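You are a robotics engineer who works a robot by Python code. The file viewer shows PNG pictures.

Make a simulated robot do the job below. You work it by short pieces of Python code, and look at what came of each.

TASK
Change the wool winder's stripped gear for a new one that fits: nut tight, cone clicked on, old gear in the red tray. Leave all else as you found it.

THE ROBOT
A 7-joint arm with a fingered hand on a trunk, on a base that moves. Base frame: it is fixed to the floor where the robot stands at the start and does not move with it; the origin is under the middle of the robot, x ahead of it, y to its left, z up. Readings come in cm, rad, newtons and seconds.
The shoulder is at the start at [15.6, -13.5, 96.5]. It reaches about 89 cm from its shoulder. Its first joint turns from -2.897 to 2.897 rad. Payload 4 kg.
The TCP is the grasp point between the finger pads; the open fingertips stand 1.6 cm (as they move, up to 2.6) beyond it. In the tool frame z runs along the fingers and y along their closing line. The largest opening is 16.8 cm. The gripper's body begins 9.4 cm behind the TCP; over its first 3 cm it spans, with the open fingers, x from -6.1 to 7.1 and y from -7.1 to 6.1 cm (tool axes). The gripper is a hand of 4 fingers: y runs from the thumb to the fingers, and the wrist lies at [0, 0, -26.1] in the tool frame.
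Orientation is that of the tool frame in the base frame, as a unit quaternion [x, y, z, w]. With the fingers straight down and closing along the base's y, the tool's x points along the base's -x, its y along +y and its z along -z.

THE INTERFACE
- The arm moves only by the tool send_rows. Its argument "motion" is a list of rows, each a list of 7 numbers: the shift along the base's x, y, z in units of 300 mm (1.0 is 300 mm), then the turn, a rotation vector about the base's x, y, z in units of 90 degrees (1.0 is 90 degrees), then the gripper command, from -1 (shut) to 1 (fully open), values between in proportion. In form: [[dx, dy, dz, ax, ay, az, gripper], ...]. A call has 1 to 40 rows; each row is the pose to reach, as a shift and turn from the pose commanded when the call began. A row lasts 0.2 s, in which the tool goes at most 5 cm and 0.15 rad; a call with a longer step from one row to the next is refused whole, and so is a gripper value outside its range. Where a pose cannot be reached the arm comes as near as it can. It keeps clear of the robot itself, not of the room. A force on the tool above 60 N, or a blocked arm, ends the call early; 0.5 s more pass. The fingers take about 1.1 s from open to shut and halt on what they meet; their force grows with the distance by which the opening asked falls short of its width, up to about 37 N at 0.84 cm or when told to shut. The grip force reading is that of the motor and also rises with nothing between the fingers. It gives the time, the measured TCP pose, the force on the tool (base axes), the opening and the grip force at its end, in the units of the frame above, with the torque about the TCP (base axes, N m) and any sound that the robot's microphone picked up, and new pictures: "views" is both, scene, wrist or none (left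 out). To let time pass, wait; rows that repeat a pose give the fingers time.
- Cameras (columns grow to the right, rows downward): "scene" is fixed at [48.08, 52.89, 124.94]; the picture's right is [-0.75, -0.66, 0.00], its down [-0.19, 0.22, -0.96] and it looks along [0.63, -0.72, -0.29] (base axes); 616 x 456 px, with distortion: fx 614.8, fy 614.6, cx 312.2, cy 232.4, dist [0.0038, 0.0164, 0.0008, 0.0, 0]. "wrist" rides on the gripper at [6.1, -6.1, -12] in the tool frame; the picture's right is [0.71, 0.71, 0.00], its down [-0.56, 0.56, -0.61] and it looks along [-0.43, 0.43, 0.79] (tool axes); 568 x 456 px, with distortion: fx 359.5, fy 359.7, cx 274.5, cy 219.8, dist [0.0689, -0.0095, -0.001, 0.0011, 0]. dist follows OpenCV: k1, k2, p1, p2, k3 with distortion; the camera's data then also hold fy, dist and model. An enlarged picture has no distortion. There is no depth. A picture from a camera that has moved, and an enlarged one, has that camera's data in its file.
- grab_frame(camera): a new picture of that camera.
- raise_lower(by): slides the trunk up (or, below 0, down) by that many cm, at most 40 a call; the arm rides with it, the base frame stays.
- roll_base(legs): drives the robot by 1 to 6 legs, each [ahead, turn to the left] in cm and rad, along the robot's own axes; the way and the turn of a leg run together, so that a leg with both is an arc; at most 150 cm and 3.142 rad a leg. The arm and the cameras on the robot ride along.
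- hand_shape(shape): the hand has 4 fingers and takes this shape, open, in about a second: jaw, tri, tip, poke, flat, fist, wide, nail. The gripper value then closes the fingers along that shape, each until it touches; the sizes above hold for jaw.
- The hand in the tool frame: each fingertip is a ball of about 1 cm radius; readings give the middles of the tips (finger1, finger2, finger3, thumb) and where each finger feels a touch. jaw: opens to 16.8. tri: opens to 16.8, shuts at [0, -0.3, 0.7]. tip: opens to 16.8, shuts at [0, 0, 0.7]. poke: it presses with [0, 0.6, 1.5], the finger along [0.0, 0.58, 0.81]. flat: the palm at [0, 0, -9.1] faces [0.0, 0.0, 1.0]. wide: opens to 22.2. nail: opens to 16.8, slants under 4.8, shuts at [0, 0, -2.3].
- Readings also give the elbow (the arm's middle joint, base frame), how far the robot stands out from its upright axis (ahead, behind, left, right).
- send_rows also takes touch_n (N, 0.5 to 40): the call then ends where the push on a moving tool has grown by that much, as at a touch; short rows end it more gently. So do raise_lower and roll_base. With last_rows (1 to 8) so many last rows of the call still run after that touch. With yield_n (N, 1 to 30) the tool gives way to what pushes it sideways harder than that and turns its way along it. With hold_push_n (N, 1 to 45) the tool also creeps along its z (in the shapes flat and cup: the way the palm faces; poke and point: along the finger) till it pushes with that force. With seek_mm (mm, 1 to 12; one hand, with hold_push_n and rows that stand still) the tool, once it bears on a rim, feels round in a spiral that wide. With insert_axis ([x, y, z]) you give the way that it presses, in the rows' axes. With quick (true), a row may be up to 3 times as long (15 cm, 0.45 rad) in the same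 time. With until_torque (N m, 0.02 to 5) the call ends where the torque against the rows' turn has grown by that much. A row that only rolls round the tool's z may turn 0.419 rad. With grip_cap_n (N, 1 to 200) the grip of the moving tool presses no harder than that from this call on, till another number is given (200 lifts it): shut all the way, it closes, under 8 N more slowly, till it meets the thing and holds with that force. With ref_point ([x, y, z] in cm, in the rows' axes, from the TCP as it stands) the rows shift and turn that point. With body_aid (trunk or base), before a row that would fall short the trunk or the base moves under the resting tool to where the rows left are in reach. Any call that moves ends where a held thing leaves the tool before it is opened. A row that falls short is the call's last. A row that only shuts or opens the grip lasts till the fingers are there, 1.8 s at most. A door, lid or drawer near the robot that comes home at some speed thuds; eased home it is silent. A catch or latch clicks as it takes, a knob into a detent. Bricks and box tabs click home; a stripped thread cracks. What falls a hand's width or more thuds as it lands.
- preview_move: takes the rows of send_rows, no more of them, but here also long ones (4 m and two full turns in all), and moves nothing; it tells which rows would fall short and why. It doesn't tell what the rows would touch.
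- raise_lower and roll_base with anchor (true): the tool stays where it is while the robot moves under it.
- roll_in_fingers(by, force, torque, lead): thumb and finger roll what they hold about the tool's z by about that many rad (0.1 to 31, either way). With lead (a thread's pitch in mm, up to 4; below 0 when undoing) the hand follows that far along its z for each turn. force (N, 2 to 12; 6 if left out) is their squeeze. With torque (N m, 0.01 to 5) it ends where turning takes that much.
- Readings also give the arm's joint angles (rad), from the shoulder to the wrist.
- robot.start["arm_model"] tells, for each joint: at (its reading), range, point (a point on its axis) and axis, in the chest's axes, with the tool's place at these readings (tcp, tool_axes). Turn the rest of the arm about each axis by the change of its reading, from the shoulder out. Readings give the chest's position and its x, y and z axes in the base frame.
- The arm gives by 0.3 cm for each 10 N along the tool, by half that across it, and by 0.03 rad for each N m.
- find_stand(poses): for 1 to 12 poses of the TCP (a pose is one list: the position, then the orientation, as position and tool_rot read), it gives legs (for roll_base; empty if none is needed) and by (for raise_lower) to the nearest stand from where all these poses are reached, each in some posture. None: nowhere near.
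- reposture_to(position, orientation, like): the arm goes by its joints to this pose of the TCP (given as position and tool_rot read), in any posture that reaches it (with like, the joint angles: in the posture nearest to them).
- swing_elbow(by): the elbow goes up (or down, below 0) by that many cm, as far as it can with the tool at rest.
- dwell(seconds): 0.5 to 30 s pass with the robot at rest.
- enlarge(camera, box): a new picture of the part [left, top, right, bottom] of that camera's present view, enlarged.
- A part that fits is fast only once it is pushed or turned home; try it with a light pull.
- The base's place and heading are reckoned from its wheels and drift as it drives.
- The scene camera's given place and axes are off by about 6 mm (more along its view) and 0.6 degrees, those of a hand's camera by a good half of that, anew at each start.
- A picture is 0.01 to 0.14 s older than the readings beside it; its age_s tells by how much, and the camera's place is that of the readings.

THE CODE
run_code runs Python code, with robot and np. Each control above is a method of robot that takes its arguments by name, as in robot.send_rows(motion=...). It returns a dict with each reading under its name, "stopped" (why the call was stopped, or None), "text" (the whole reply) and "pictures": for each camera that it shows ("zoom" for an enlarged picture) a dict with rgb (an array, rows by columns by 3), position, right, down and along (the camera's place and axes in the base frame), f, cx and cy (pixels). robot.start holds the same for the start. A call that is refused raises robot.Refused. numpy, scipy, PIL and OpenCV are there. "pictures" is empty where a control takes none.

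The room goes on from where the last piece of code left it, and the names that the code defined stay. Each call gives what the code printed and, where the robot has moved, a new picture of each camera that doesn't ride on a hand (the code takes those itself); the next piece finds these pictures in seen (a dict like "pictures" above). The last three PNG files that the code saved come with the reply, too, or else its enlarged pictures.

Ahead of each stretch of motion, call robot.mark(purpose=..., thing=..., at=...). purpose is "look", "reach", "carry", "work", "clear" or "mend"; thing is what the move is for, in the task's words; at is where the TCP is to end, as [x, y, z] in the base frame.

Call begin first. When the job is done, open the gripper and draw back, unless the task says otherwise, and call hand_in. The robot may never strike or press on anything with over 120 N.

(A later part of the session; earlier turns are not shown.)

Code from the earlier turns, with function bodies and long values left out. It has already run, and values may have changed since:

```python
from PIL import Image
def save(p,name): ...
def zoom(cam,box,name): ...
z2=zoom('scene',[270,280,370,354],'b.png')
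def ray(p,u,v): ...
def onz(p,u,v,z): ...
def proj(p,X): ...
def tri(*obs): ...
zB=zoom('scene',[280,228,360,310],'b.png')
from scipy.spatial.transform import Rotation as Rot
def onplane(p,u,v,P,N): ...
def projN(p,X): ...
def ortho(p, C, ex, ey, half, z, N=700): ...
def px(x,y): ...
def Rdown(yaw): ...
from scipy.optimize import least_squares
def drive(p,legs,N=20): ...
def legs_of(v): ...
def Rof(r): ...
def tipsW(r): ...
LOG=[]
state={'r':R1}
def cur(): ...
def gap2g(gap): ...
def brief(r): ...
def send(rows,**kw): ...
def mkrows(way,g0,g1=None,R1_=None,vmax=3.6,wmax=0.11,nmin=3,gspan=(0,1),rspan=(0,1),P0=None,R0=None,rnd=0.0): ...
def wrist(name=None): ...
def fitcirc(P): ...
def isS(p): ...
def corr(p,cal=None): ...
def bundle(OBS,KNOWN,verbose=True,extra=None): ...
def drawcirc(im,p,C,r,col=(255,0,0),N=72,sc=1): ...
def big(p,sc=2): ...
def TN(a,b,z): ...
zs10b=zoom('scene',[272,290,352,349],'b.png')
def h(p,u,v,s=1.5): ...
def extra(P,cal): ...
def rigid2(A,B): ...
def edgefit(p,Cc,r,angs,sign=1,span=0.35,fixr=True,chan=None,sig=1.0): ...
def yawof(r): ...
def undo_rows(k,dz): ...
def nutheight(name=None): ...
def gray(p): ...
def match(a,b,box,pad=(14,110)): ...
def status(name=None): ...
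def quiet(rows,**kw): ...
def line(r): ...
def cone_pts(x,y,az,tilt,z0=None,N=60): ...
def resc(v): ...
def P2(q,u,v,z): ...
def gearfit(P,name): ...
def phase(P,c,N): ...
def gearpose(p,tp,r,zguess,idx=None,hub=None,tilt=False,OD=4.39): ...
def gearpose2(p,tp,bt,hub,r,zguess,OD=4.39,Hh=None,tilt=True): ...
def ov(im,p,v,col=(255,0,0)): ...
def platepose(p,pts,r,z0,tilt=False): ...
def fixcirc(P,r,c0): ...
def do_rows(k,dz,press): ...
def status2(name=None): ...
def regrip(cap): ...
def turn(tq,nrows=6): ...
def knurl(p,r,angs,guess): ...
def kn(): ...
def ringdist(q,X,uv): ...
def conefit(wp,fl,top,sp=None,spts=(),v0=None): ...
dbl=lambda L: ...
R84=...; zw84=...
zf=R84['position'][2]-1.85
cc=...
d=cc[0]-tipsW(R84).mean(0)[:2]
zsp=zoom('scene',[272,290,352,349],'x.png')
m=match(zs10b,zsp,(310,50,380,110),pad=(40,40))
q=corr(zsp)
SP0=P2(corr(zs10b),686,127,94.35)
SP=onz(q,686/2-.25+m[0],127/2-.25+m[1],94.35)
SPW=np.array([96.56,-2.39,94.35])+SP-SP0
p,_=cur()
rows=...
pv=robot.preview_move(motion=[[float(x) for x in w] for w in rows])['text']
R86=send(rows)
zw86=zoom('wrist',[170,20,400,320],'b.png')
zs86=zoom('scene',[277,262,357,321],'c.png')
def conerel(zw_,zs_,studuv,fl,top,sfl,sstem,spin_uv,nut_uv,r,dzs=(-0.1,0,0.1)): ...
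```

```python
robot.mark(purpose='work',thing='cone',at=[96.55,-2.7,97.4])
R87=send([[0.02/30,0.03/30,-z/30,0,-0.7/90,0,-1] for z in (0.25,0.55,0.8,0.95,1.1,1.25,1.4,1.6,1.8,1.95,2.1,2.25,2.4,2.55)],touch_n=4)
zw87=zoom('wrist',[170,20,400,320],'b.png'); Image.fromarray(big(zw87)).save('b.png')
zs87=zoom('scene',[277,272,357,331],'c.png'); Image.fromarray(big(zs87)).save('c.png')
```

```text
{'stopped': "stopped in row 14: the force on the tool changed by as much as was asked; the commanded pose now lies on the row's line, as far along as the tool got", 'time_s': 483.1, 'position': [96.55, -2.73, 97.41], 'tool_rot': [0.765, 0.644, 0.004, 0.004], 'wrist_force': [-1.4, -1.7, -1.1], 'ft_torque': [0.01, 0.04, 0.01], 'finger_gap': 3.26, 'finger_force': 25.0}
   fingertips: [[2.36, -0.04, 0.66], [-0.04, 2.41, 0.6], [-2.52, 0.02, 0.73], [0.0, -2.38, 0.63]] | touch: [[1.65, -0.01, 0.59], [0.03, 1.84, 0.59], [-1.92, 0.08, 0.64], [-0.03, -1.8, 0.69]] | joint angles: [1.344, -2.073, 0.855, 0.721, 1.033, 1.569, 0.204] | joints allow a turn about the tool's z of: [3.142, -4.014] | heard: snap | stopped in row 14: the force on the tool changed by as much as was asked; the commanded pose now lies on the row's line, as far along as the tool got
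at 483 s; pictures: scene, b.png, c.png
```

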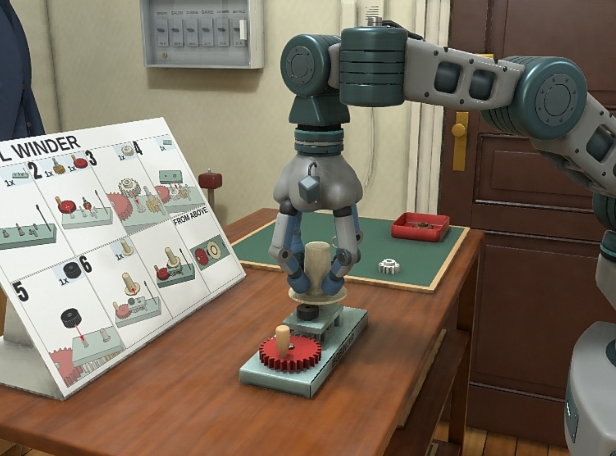

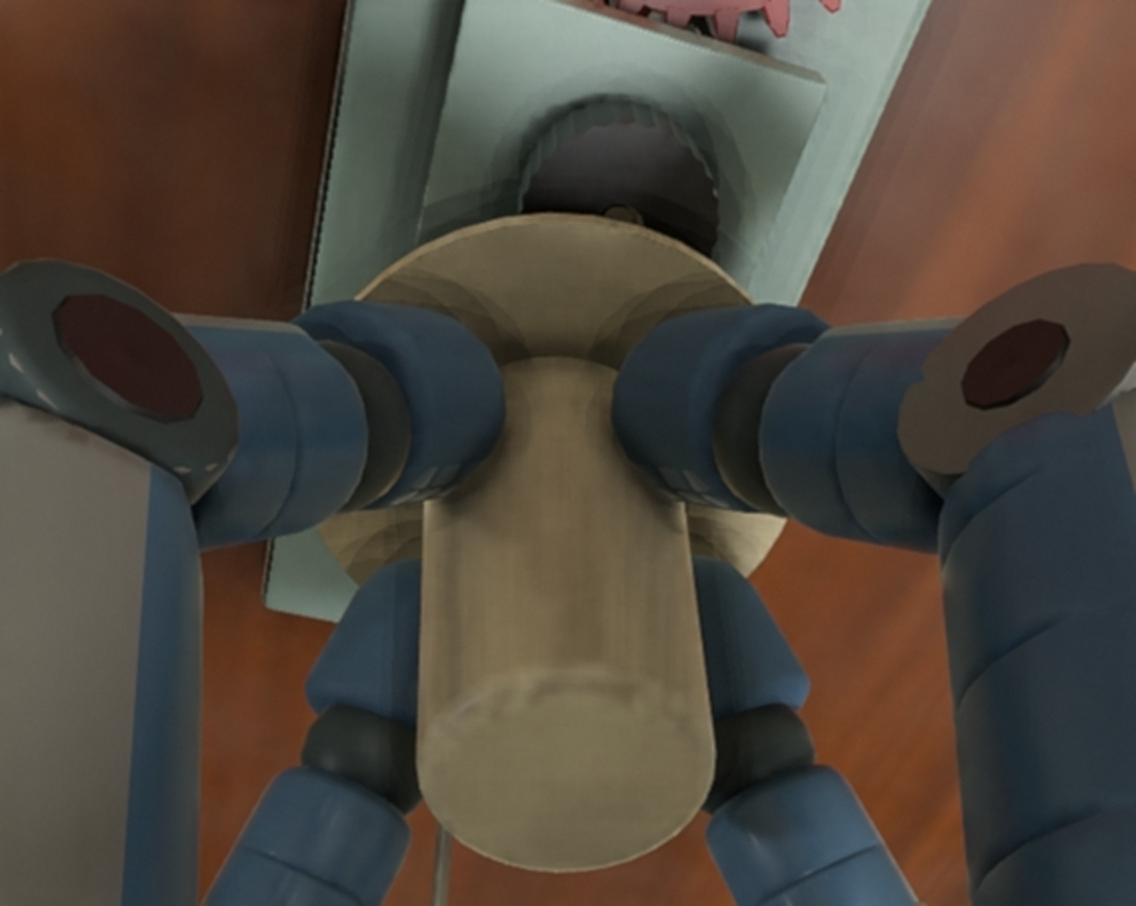

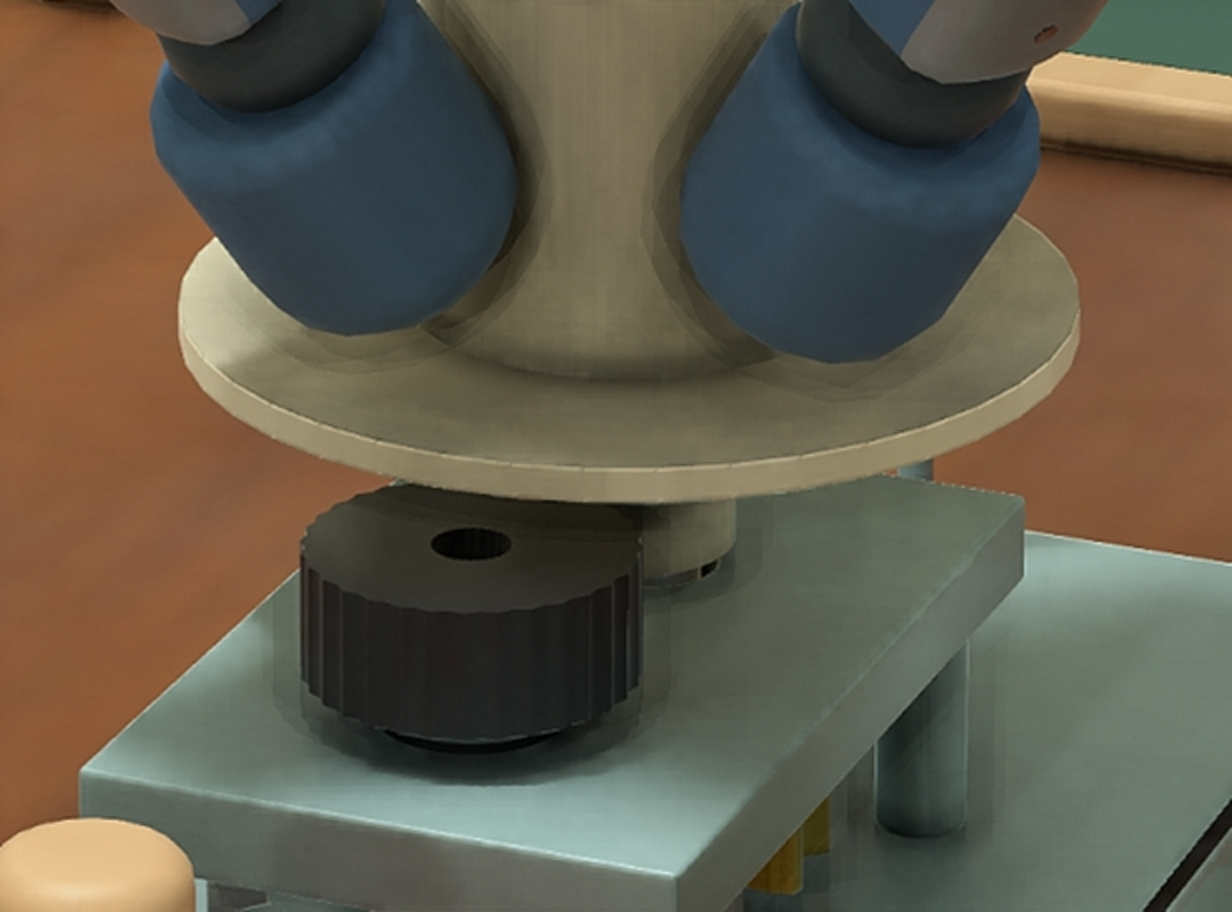

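```python
import inspect
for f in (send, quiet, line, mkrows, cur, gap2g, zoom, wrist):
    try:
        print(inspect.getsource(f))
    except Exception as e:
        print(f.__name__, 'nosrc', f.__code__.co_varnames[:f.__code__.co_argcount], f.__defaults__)
print(cur())
zz = zoom('scene',[260,220,380,355],'z_now')
```

```text
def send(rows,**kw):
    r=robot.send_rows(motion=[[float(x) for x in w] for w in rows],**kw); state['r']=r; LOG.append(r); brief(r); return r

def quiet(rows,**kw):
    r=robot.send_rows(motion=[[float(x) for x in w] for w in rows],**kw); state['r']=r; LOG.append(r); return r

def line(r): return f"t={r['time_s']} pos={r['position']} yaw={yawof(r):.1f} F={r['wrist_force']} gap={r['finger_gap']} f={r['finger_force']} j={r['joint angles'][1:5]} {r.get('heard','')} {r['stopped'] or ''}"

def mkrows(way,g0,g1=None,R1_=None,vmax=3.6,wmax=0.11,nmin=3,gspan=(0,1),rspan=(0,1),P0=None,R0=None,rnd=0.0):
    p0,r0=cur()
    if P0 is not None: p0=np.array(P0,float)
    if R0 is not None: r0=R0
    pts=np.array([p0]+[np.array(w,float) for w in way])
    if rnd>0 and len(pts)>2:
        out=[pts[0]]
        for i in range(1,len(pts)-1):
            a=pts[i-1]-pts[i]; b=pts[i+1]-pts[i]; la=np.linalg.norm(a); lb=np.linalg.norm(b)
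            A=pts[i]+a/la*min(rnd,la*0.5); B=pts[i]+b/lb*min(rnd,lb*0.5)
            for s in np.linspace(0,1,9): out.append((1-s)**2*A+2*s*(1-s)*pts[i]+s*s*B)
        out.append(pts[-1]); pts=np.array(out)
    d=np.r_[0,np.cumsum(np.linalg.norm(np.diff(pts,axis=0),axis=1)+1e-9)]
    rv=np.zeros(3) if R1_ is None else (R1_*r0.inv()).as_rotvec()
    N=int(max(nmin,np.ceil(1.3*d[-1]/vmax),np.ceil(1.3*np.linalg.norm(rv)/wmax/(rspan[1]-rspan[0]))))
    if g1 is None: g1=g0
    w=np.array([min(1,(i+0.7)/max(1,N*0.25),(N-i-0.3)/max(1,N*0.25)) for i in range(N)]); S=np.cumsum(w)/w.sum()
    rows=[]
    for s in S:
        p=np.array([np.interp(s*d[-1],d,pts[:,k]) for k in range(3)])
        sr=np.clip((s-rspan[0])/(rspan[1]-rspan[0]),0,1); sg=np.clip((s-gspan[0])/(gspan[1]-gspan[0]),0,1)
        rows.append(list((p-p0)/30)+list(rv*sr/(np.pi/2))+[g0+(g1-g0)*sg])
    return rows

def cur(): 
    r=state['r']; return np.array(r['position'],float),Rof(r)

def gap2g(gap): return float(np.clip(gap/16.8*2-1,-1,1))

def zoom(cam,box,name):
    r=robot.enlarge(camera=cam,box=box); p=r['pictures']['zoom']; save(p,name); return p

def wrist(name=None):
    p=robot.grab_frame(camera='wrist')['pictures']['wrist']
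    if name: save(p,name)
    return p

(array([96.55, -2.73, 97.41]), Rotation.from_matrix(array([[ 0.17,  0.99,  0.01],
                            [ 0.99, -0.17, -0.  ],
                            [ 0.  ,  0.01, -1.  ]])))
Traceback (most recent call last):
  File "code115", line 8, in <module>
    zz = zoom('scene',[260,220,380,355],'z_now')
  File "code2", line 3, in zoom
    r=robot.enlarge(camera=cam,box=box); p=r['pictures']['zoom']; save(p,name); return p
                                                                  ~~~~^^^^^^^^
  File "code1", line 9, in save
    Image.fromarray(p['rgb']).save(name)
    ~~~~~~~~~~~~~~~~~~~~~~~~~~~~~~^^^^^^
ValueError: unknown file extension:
at 483 s; pictures: 445_zoom.png
```

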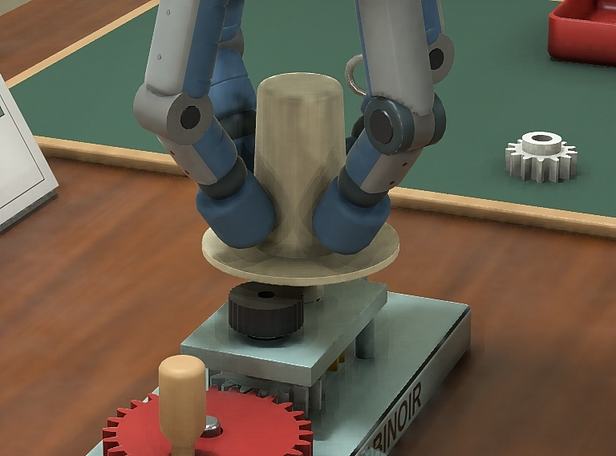

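```python
from PIL import Image
zn = robot.enlarge(camera='scene', box=[280,228,360,310])['pictures']['zoom']
a=zB['rgb']; b=zn['rgb']; print(a.shape,b.shape)
Image.fromarray(np.hstack([a,b])).save('cmp.png')
r=state['r']; print(r['text'])
```

```text
(456, 616, 3) (456, 616, 3)
time_s: 483.1
position: [96.55, -2.73, 97.41]
tool_rot: [0.765, 0.644, 0.004, 0.004]
wrist_force: [-1.4, -1.7, -1.1]
ft_torque: [0.01, 0.04, 0.01]
finger_gap: 3.26
finger_force: 25.0
shape: jaw
fingertips: [[2.36, -0.04, 0.66], [-0.04, 2.41, 0.6], [-2.52, 0.02, 0.73], [0.0, -2.38, 0.63]]
touch: [[1.65, -0.01, 0.59], [0.03, 1.84, 0.59], [-1.92, 0.08, 0.64], [-0.03, -1.8, 0.69]]
joint angles: [1.344, -2.073, 0.855, 0.721, 1.033, 1.569, 0.204]
elbow: [79.58, -20.92, 119.53]
joints allow a turn about the tool's z of: [3.142, -4.014]
trunk travel left (down, up): [-53.4, 5.6]
robot x, y, heading: [54.23, -27.85, 0.334]
stands out: [55.0, 26.0, 26.7, 26.7]
chest position: [53.5, -28.64, 105.13]
chest axes: [[0.9444, 0.3285, 0.0103], [-0.3286, 0.9445, 0.0], [-0.0097, -0.0034, 0.9999]]
heard: snap
stopped in row 14: the force on the tool changed by as much as was asked; the commanded pose now lies on the row's line, as far along as the tool got
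at 483 s; pictures: cmp.png
```

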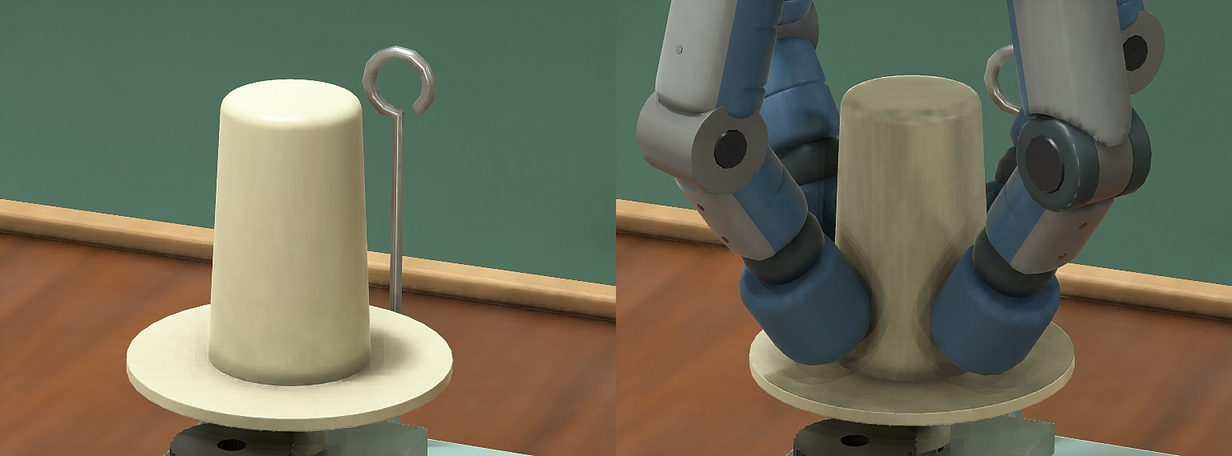

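```python
for i,r in enumerate(LOG):
    if r.get('heard') or i<14:
        try: print(i, line(r)[:210])
        except Exception as e: print(i,e)
print('...')
for r in LOG[-5:]: print(line(r)[:200])
```

```text
0 t=11.5 pos=[96.11, -2.28, 108.74] yaw=18.4 F=[0.1, -0.3, -0.2] gap=16.78 f=0.0 j=[-0.597, -0.099, 1.684, 0.216]  
1 t=14.5 pos=[96.52, -2.35, 98.75] yaw=-10.1 F=[0.0, 0.0, 0.5] gap=5.96 f=0.1 j=[-2.012, 0.796, 0.766, 1.016]  
2 t=16.6 pos=[96.6, -2.36, 98.57] yaw=-10.1 F=[-0.7, -1.3, -0.6] gap=4.11 f=29.6 j=[-2.005, 0.796, 0.768, 1.012]  
3 t=18.1 pos=[96.74, -2.39, 100.03] yaw=-10.2 F=[0.0, 0.0, -0.6] gap=4.11 f=30.3 j=[-1.955, 0.733, 0.829, 0.997] pop 
4 t=19.4 pos=[96.52, -2.34, 102.92] yaw=-10.1 F=[1.0, -0.2, 0.2] gap=4.11 f=30.1 j=[-1.808, 0.571, 0.99, 0.953]  
5 t=21.9 pos=[105.35, 9.04, 94.64] yaw=-9.7 F=[0.8, -0.3, -0.7] gap=4.12 f=30.2 j=[-1.306, 0.967, 0.604, 0.778]  
6 t=24.4 pos=[105.39, 8.92, 93.55] yaw=-9.8 F=[0.9, 0.5, -1.3] gap=4.1 f=29.9 j=[-1.342, 1.014, 0.557, 0.791]  stopped in row 10: the force on the tool changed by as much as was asked; the commanded pose now lies
7 t=25.6 pos=[105.44, 8.88, 93.51] yaw=-9.8 F=[-0.4, -0.5, 0.6] gap=6.52 f=0.0 j=[-1.342, 1.016, 0.555, 0.789]  
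8 t=28.1 pos=[95.51, 1.11, 102.95] yaw=-4.1 F=[-0.1, 1.0, -0.4] gap=16.73 f=0.0 j=[-1.738, 0.559, 1.016, 0.887]  
9 t=30.7 pos=[95.03, 0.95, 96.72] yaw=-10.0 F=[0.0, 0.3, -0.3] gap=6.18 f=0.0 j=[-2.03, 0.88, 0.686, 1.014]  
10 t=32.4 pos=[95.43, 0.87, 94.82] yaw=-10.0 F=[1.0, -0.4, 0.2] gap=3.98 f=0.0 j=[-2.056, 0.951, 0.628, 1.021]  
11 t=33.3 pos=[95.39, 0.99, 94.65] yaw=-10.0 F=[-0.5, -0.1, 1.9] gap=3.45 f=0.1 j=[-2.058, 0.955, 0.623, 1.021]  
12 t=109.0 pos=[93.95, -2.71, 98.63] yaw=-28.9 F=[0.7, 0.1, 0.1] gap=4.51 f=0.0 j=[-2.29, 0.937, 0.529, 0.024]  
13 t=111.0 pos=[93.97, -2.93, 94.82] yaw=-28.8 F=[0.8, -1.2, -0.2] gap=4.01 f=0.0 j=[-2.285, 0.881, 0.763, -0.035]  
111 t=483.1 pos=[96.55, -2.73, 97.41] yaw=-9.8 F=[-1.4, -1.7, -1.1] gap=3.26 f=25.0 j=[-2.073, 0.855, 0.721, 1.033] snap stopped in row 14: the force on the tool changed by as much as was asked; the commanded pose 
...
t=471.2 pos=[105.41, 8.78, 93.69] yaw=-53.2 F=[0.1, -0.3, 0.2] gap=4.35 f=0.1 j=[-1.271, 1.035, 0.534, 1.124]  
t=474.4 pos=[103.2, 9.47, 92.03] yaw=-53.2 F=[0.3, 1.0, 2.3] gap=4.77 f=0.1 j=[-1.391, 1.103, 0.464, 1.19]  
t=476.3 pos=[103.32, 9.25, 92.4] yaw=-53.2 F=[-0.4, 0.1, 0.3] gap=3.23 f=17.6 j=[-1.384, 1.082, 0.487, 1.187]  
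t=479.6 pos=[96.48, -2.69, 99.93] yaw=-10.0 F=[-0.1, 0.1, 0.0] gap=3.22 f=24.9 j=[-1.977, 0.75, 0.824, 1.007]  
t=483.1 pos=[96.55, -2.73, 97.41] yaw=-9.8 F=[-1.4, -1.7, -1.1] gap=3.26 f=25.0 j=[-2.073, 0.855, 0.721, 1.033] snap stopped in row 14: the force on the tool changed by as much as was asked; the comma
at 483 s; pictures: none, as the robot has not moved
```

```python
p,_=cur()
robot.mark(purpose='work', thing='cone (light pull check)', at=[float(p[0]),float(p[1]),float(p[2]+0.15)])
rows=[[0,0,d/30,0,0,0,-1] for d in (0.03,0.06,0.09,0.12,0.15,0.15,0.15)]
r=quiet(rows,touch_n=2.0); print(line(r)); print(r['text'])
zn2 = robot.enlarge(camera='scene', box=[280,228,360,310])['pictures']['zoom']
Image.fromarray(np.hstack([zn['rgb'],zn2['rgb']])).save('cmp.png')
```

```text
t=484.9 pos=[96.48, -2.71, 97.64] yaw=-9.8 F=[-1.3, -1.0, -1.8] gap=3.26 f=24.6 j=[-2.07, 0.853, 0.723, 1.031]  stopped in row 6: the force on the tool changed by as much as was asked; the commanded pose now lies on the row's line, as far along as the tool got
time_s: 484.9
position: [96.48, -2.71, 97.64]
tool_rot: [0.765, 0.644, 0.004, 0.004]
wrist_force: [-1.3, -1.0, -1.8]
ft_torque: [0.02, 0.05, 0.04]
finger_gap: 3.26
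finger_force: 24.6
shape: jaw
fingertips: [[2.36, -0.04, 0.66], [-0.04, 2.41, 0.6], [-2.52, 0.02, 0.73], [0.0, -2.38, 0.63]]
touch: [[1.76, 0.03, 0.6], [-0.03, 1.76, 0.61], [-1.87, 0.03, 0.64], [0.0, -1.81, 0.59]]
joint angles: [1.342, -2.07, 0.853, 0.723, 1.031, 1.569, 0.204]
elbow: [79.99, -20.97, 119.43]
joints allow a turn about the tool's z of: [3.142, -4.014]
trunk travel left (down, up): [-53.4, 5.6]
robot x, y, heading: [54.23, -27.85, 0.334]
stands out: [55.0, 26.0, 26.7, 26.7]
chest position: [53.5, -28.64, 105.14]
chest axes: [[0.9444, 0.3286, 0.0103], [-0.3286, 0.9445, 0.0], [-0.0097, -0.0034, 0.9999]]
stopped in row 6: the force on the tool changed by as much as was asked; the commanded pose now lies on the row's line, as far along as the tool got
at 485 s; pictures: scene, cmp.png
```

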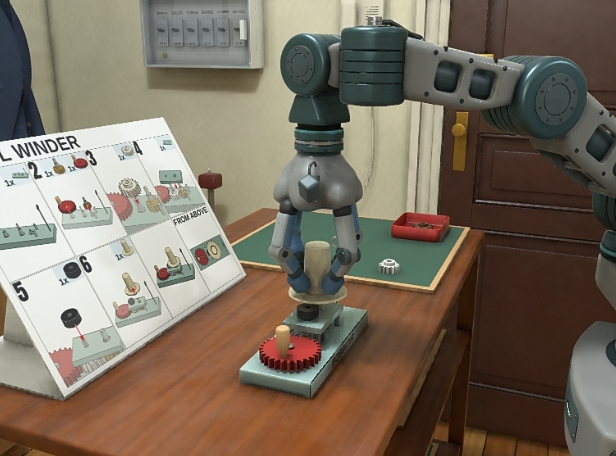

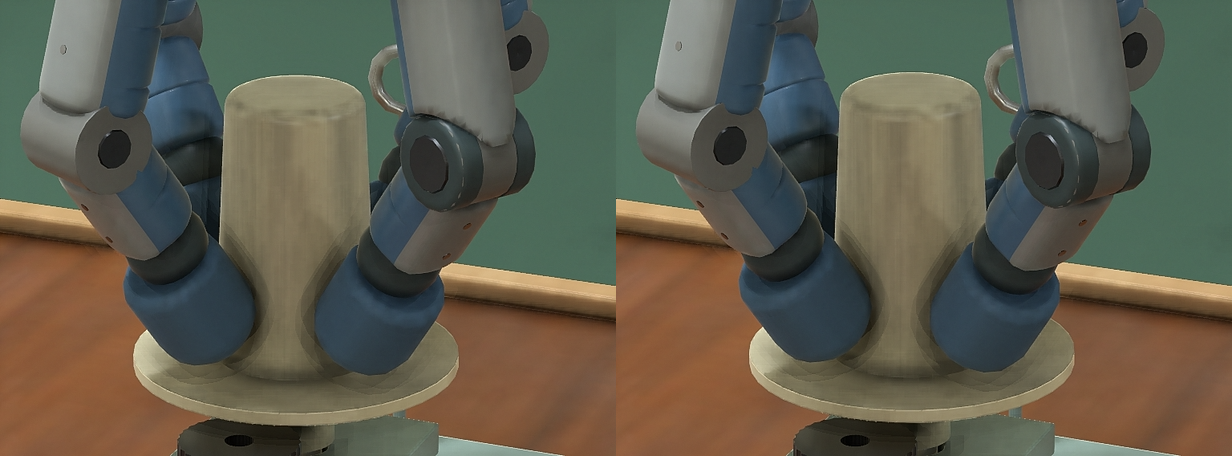

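```python
p,_=cur()
robot.mark(purpose='work', thing='cone (press home)', at=[float(p[0]),float(p[1]),float(p[2]-0.35)])
rows=[[0,0,-d/30,0,0,0,-1] for d in (0.08,0.16,0.24,0.30,0.36,0.42,0.48,0.54)]
r=quiet(rows,touch_n=7.0); print(line(r))
zn3 = robot.enlarge(camera='scene', box=[280,228,360,310])['pictures']['zoom']
Image.fromarray(np.hstack([zB['rgb'],zn3['rgb']])).save('cmp.png')
```

```text
t=486.6 pos=[96.35, -2.7, 97.44] yaw=-9.8 F=[-0.7, -0.2, 0.6] gap=3.23 f=25.0 j=[-2.079, 0.859, 0.717, 1.035]  stopped in row 6: the force on the tool changed by as much as was asked; the commanded pose now lies on the row's line, as far along as the tool got
at 487 s; pictures: scene, cmp.png
```

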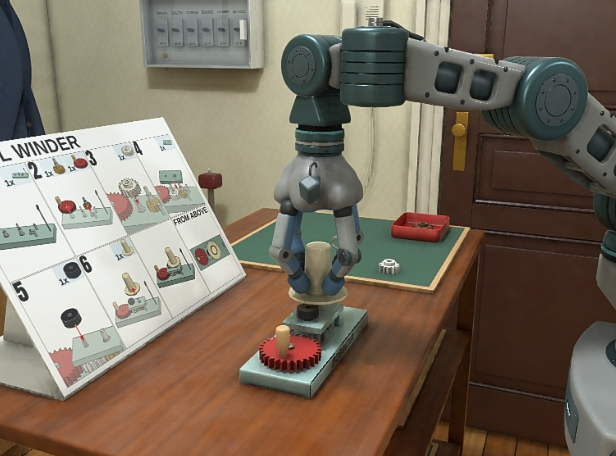

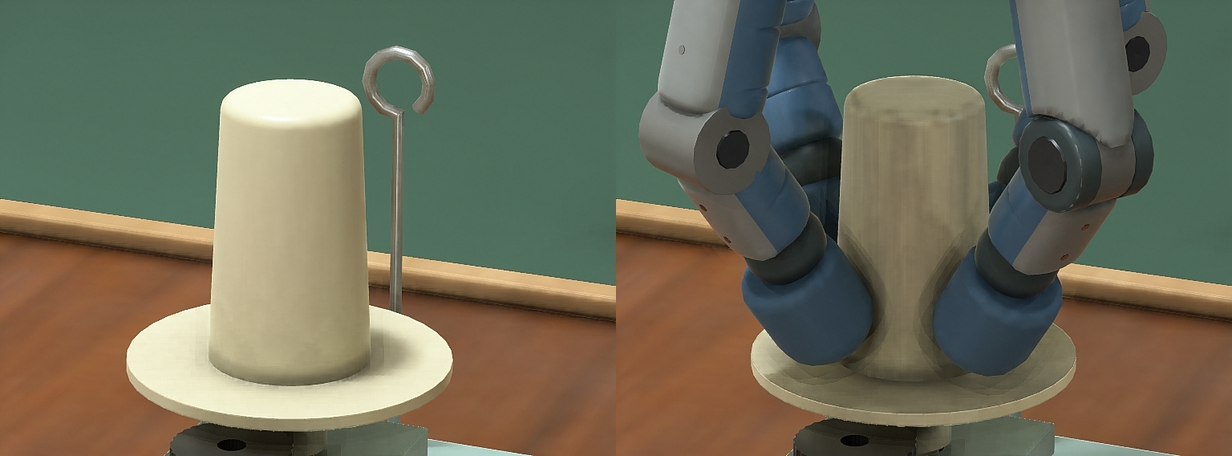

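```python
p,R=cur()
goal=[88.0,-8.0,113.0]
robot.mark(purpose='clear', thing='cone', at=goal)
g=gap2g(6.0)
r=quiet([[0,0,0,0,0,0,g]]*2); print(line(r))
p,R=cur()
rows=mkrows([[p[0],p[1],109.0],goal],g,1.0,rnd=3.5,gspan=(0.42,1.0),vmax=3.0)
for w in rows: print(np.round(p+np.array(w[:3])*30,1), round((w[6]+1)/2*16.8,1))
pv=robot.preview_move(motion=[[float(x) for x in w] for w in rows]); print(pv['text'])
if r['finger_gap']>5.5 and 'short' not in pv['text'].split('.')[0].replace('falls short','') :
    pass
```

```text
t=488.2 pos=[96.4, -2.72, 97.4] yaw=-9.8 F=[-0.1, -0.7, -0.6] gap=5.97 f=0.1 j=[-2.079, 0.86, 0.716, 1.033]  
[96.4 -2.7 98.2] 6.0
[ 96.4  -2.7 100. ] 6.0
[ 96.4  -2.7 102.7] 6.0
[ 96.4  -2.7 105.4] 6.0
[ 95.9  -3.  108.1] 7.5
[ 94.3  -4.  109.9] 9.8
[ 92.2  -5.4 111. ] 12.2
[ 90.   -6.7 112. ] 14.5
[ 88.6  -7.6 112.7] 16.1
[ 88.  -8. 113.] 16.8
every row is in reach
fingertips at the last pose, as now bent (base frame): [[88.8, -4.0, 112.4], [92.0, -8.6, 112.4], [87.4, -11.9, 112.4], [84.2, -7.3, 112.3]]
at 488 s; pictures: scene
```

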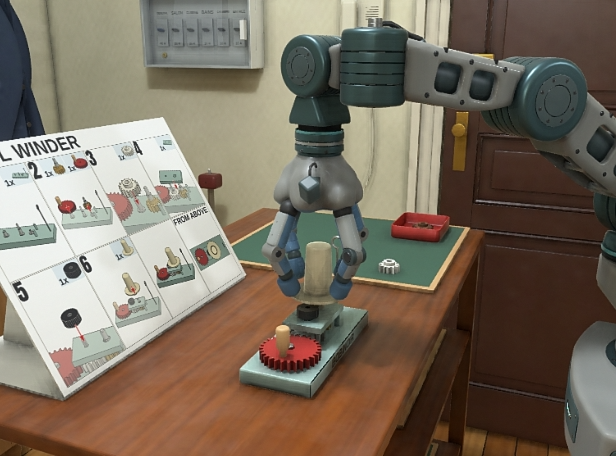

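```python
r=quiet(rows); print(line(r))
zf = robot.enlarge(camera='scene', box=[280,228,360,310])['pictures']['zoom']
Image.fromarray(np.hstack([zB['rgb'],zf['rgb']])).save('cmp.png')
zf2 = robot.enlarge(camera='scene', box=[270,280,370,354])['pictures']['zoom']
Image.fromarray(np.hstack([z2['rgb'],zf2['rgb']])).save('cmp2.png')
zt = robot.enlarge(camera='scene', box=[365,200,465,280])['pictures']['zoom']
w=wrist()
Image.fromarray(np.hstack([zt['rgb'],w['rgb']])).save('cmp3.png')
```

```text
t=491.9 pos=[88.12, -7.98, 113.08] yaw=-10.0 F=[-0.9, -0.7, -1.0] gap=16.67 f=0.1 j=[-0.841, -0.382, 1.803, 0.007]
at 492 s; pictures: scene, cmp.png, cmp2.png, cmp3.png
```

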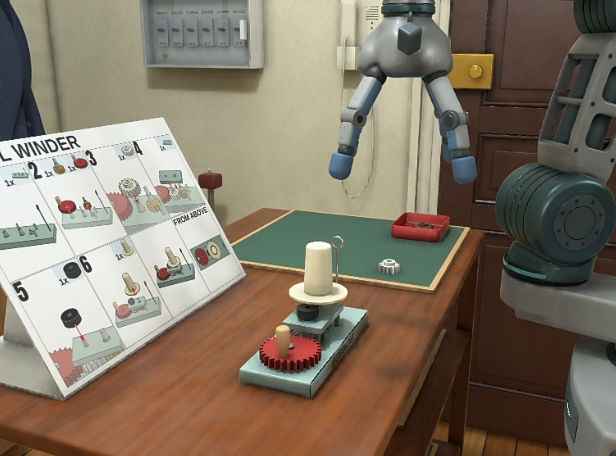

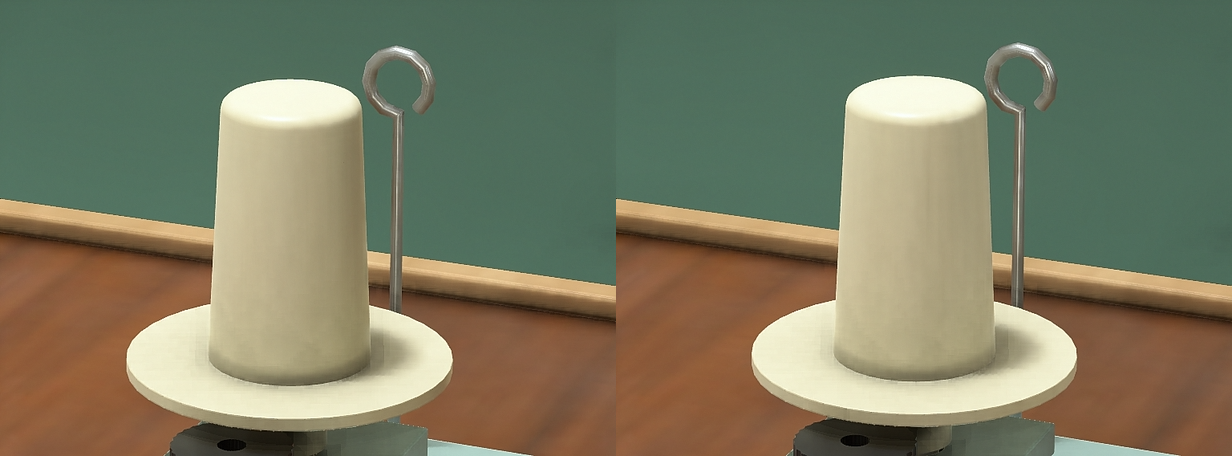

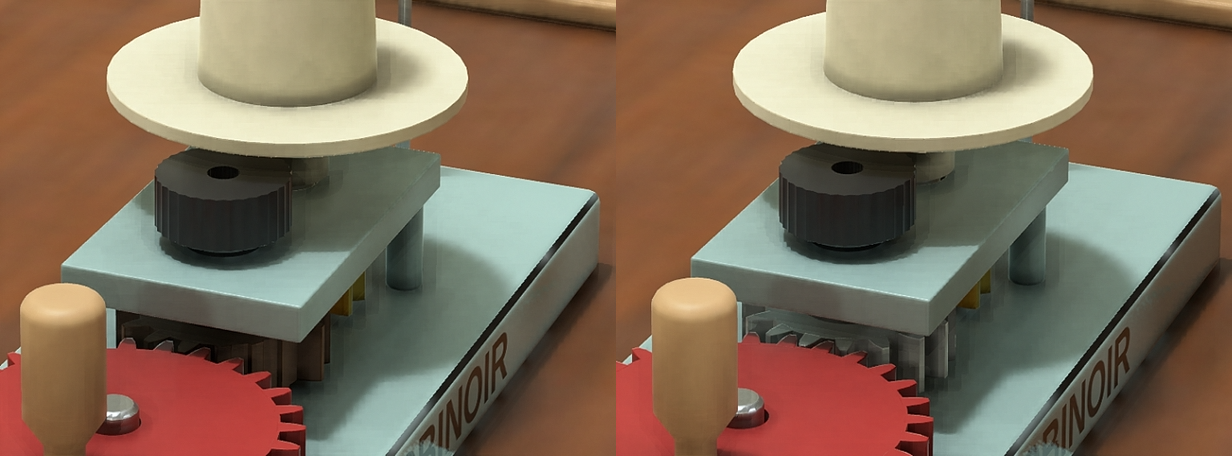

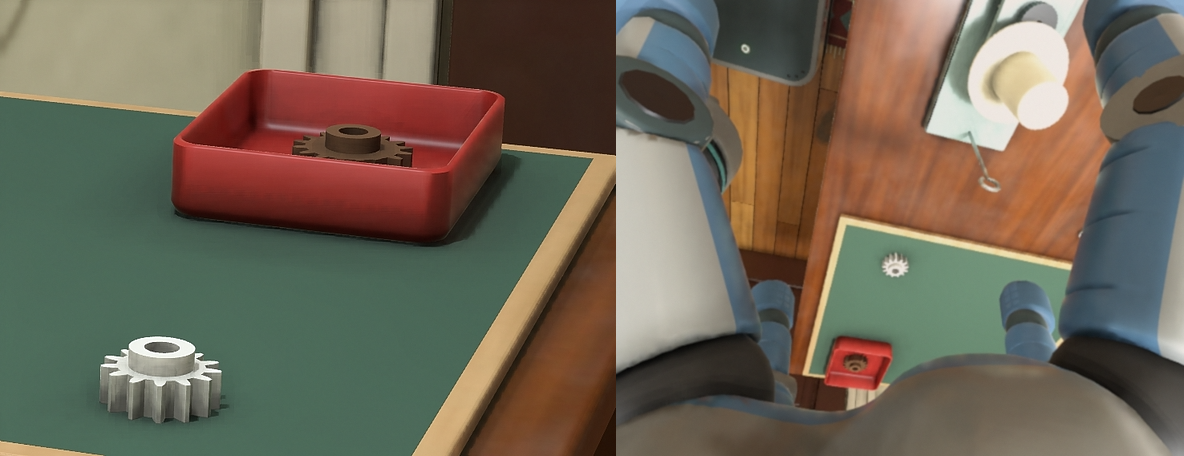

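Request:
hand_in()

```text
Handed in.
```

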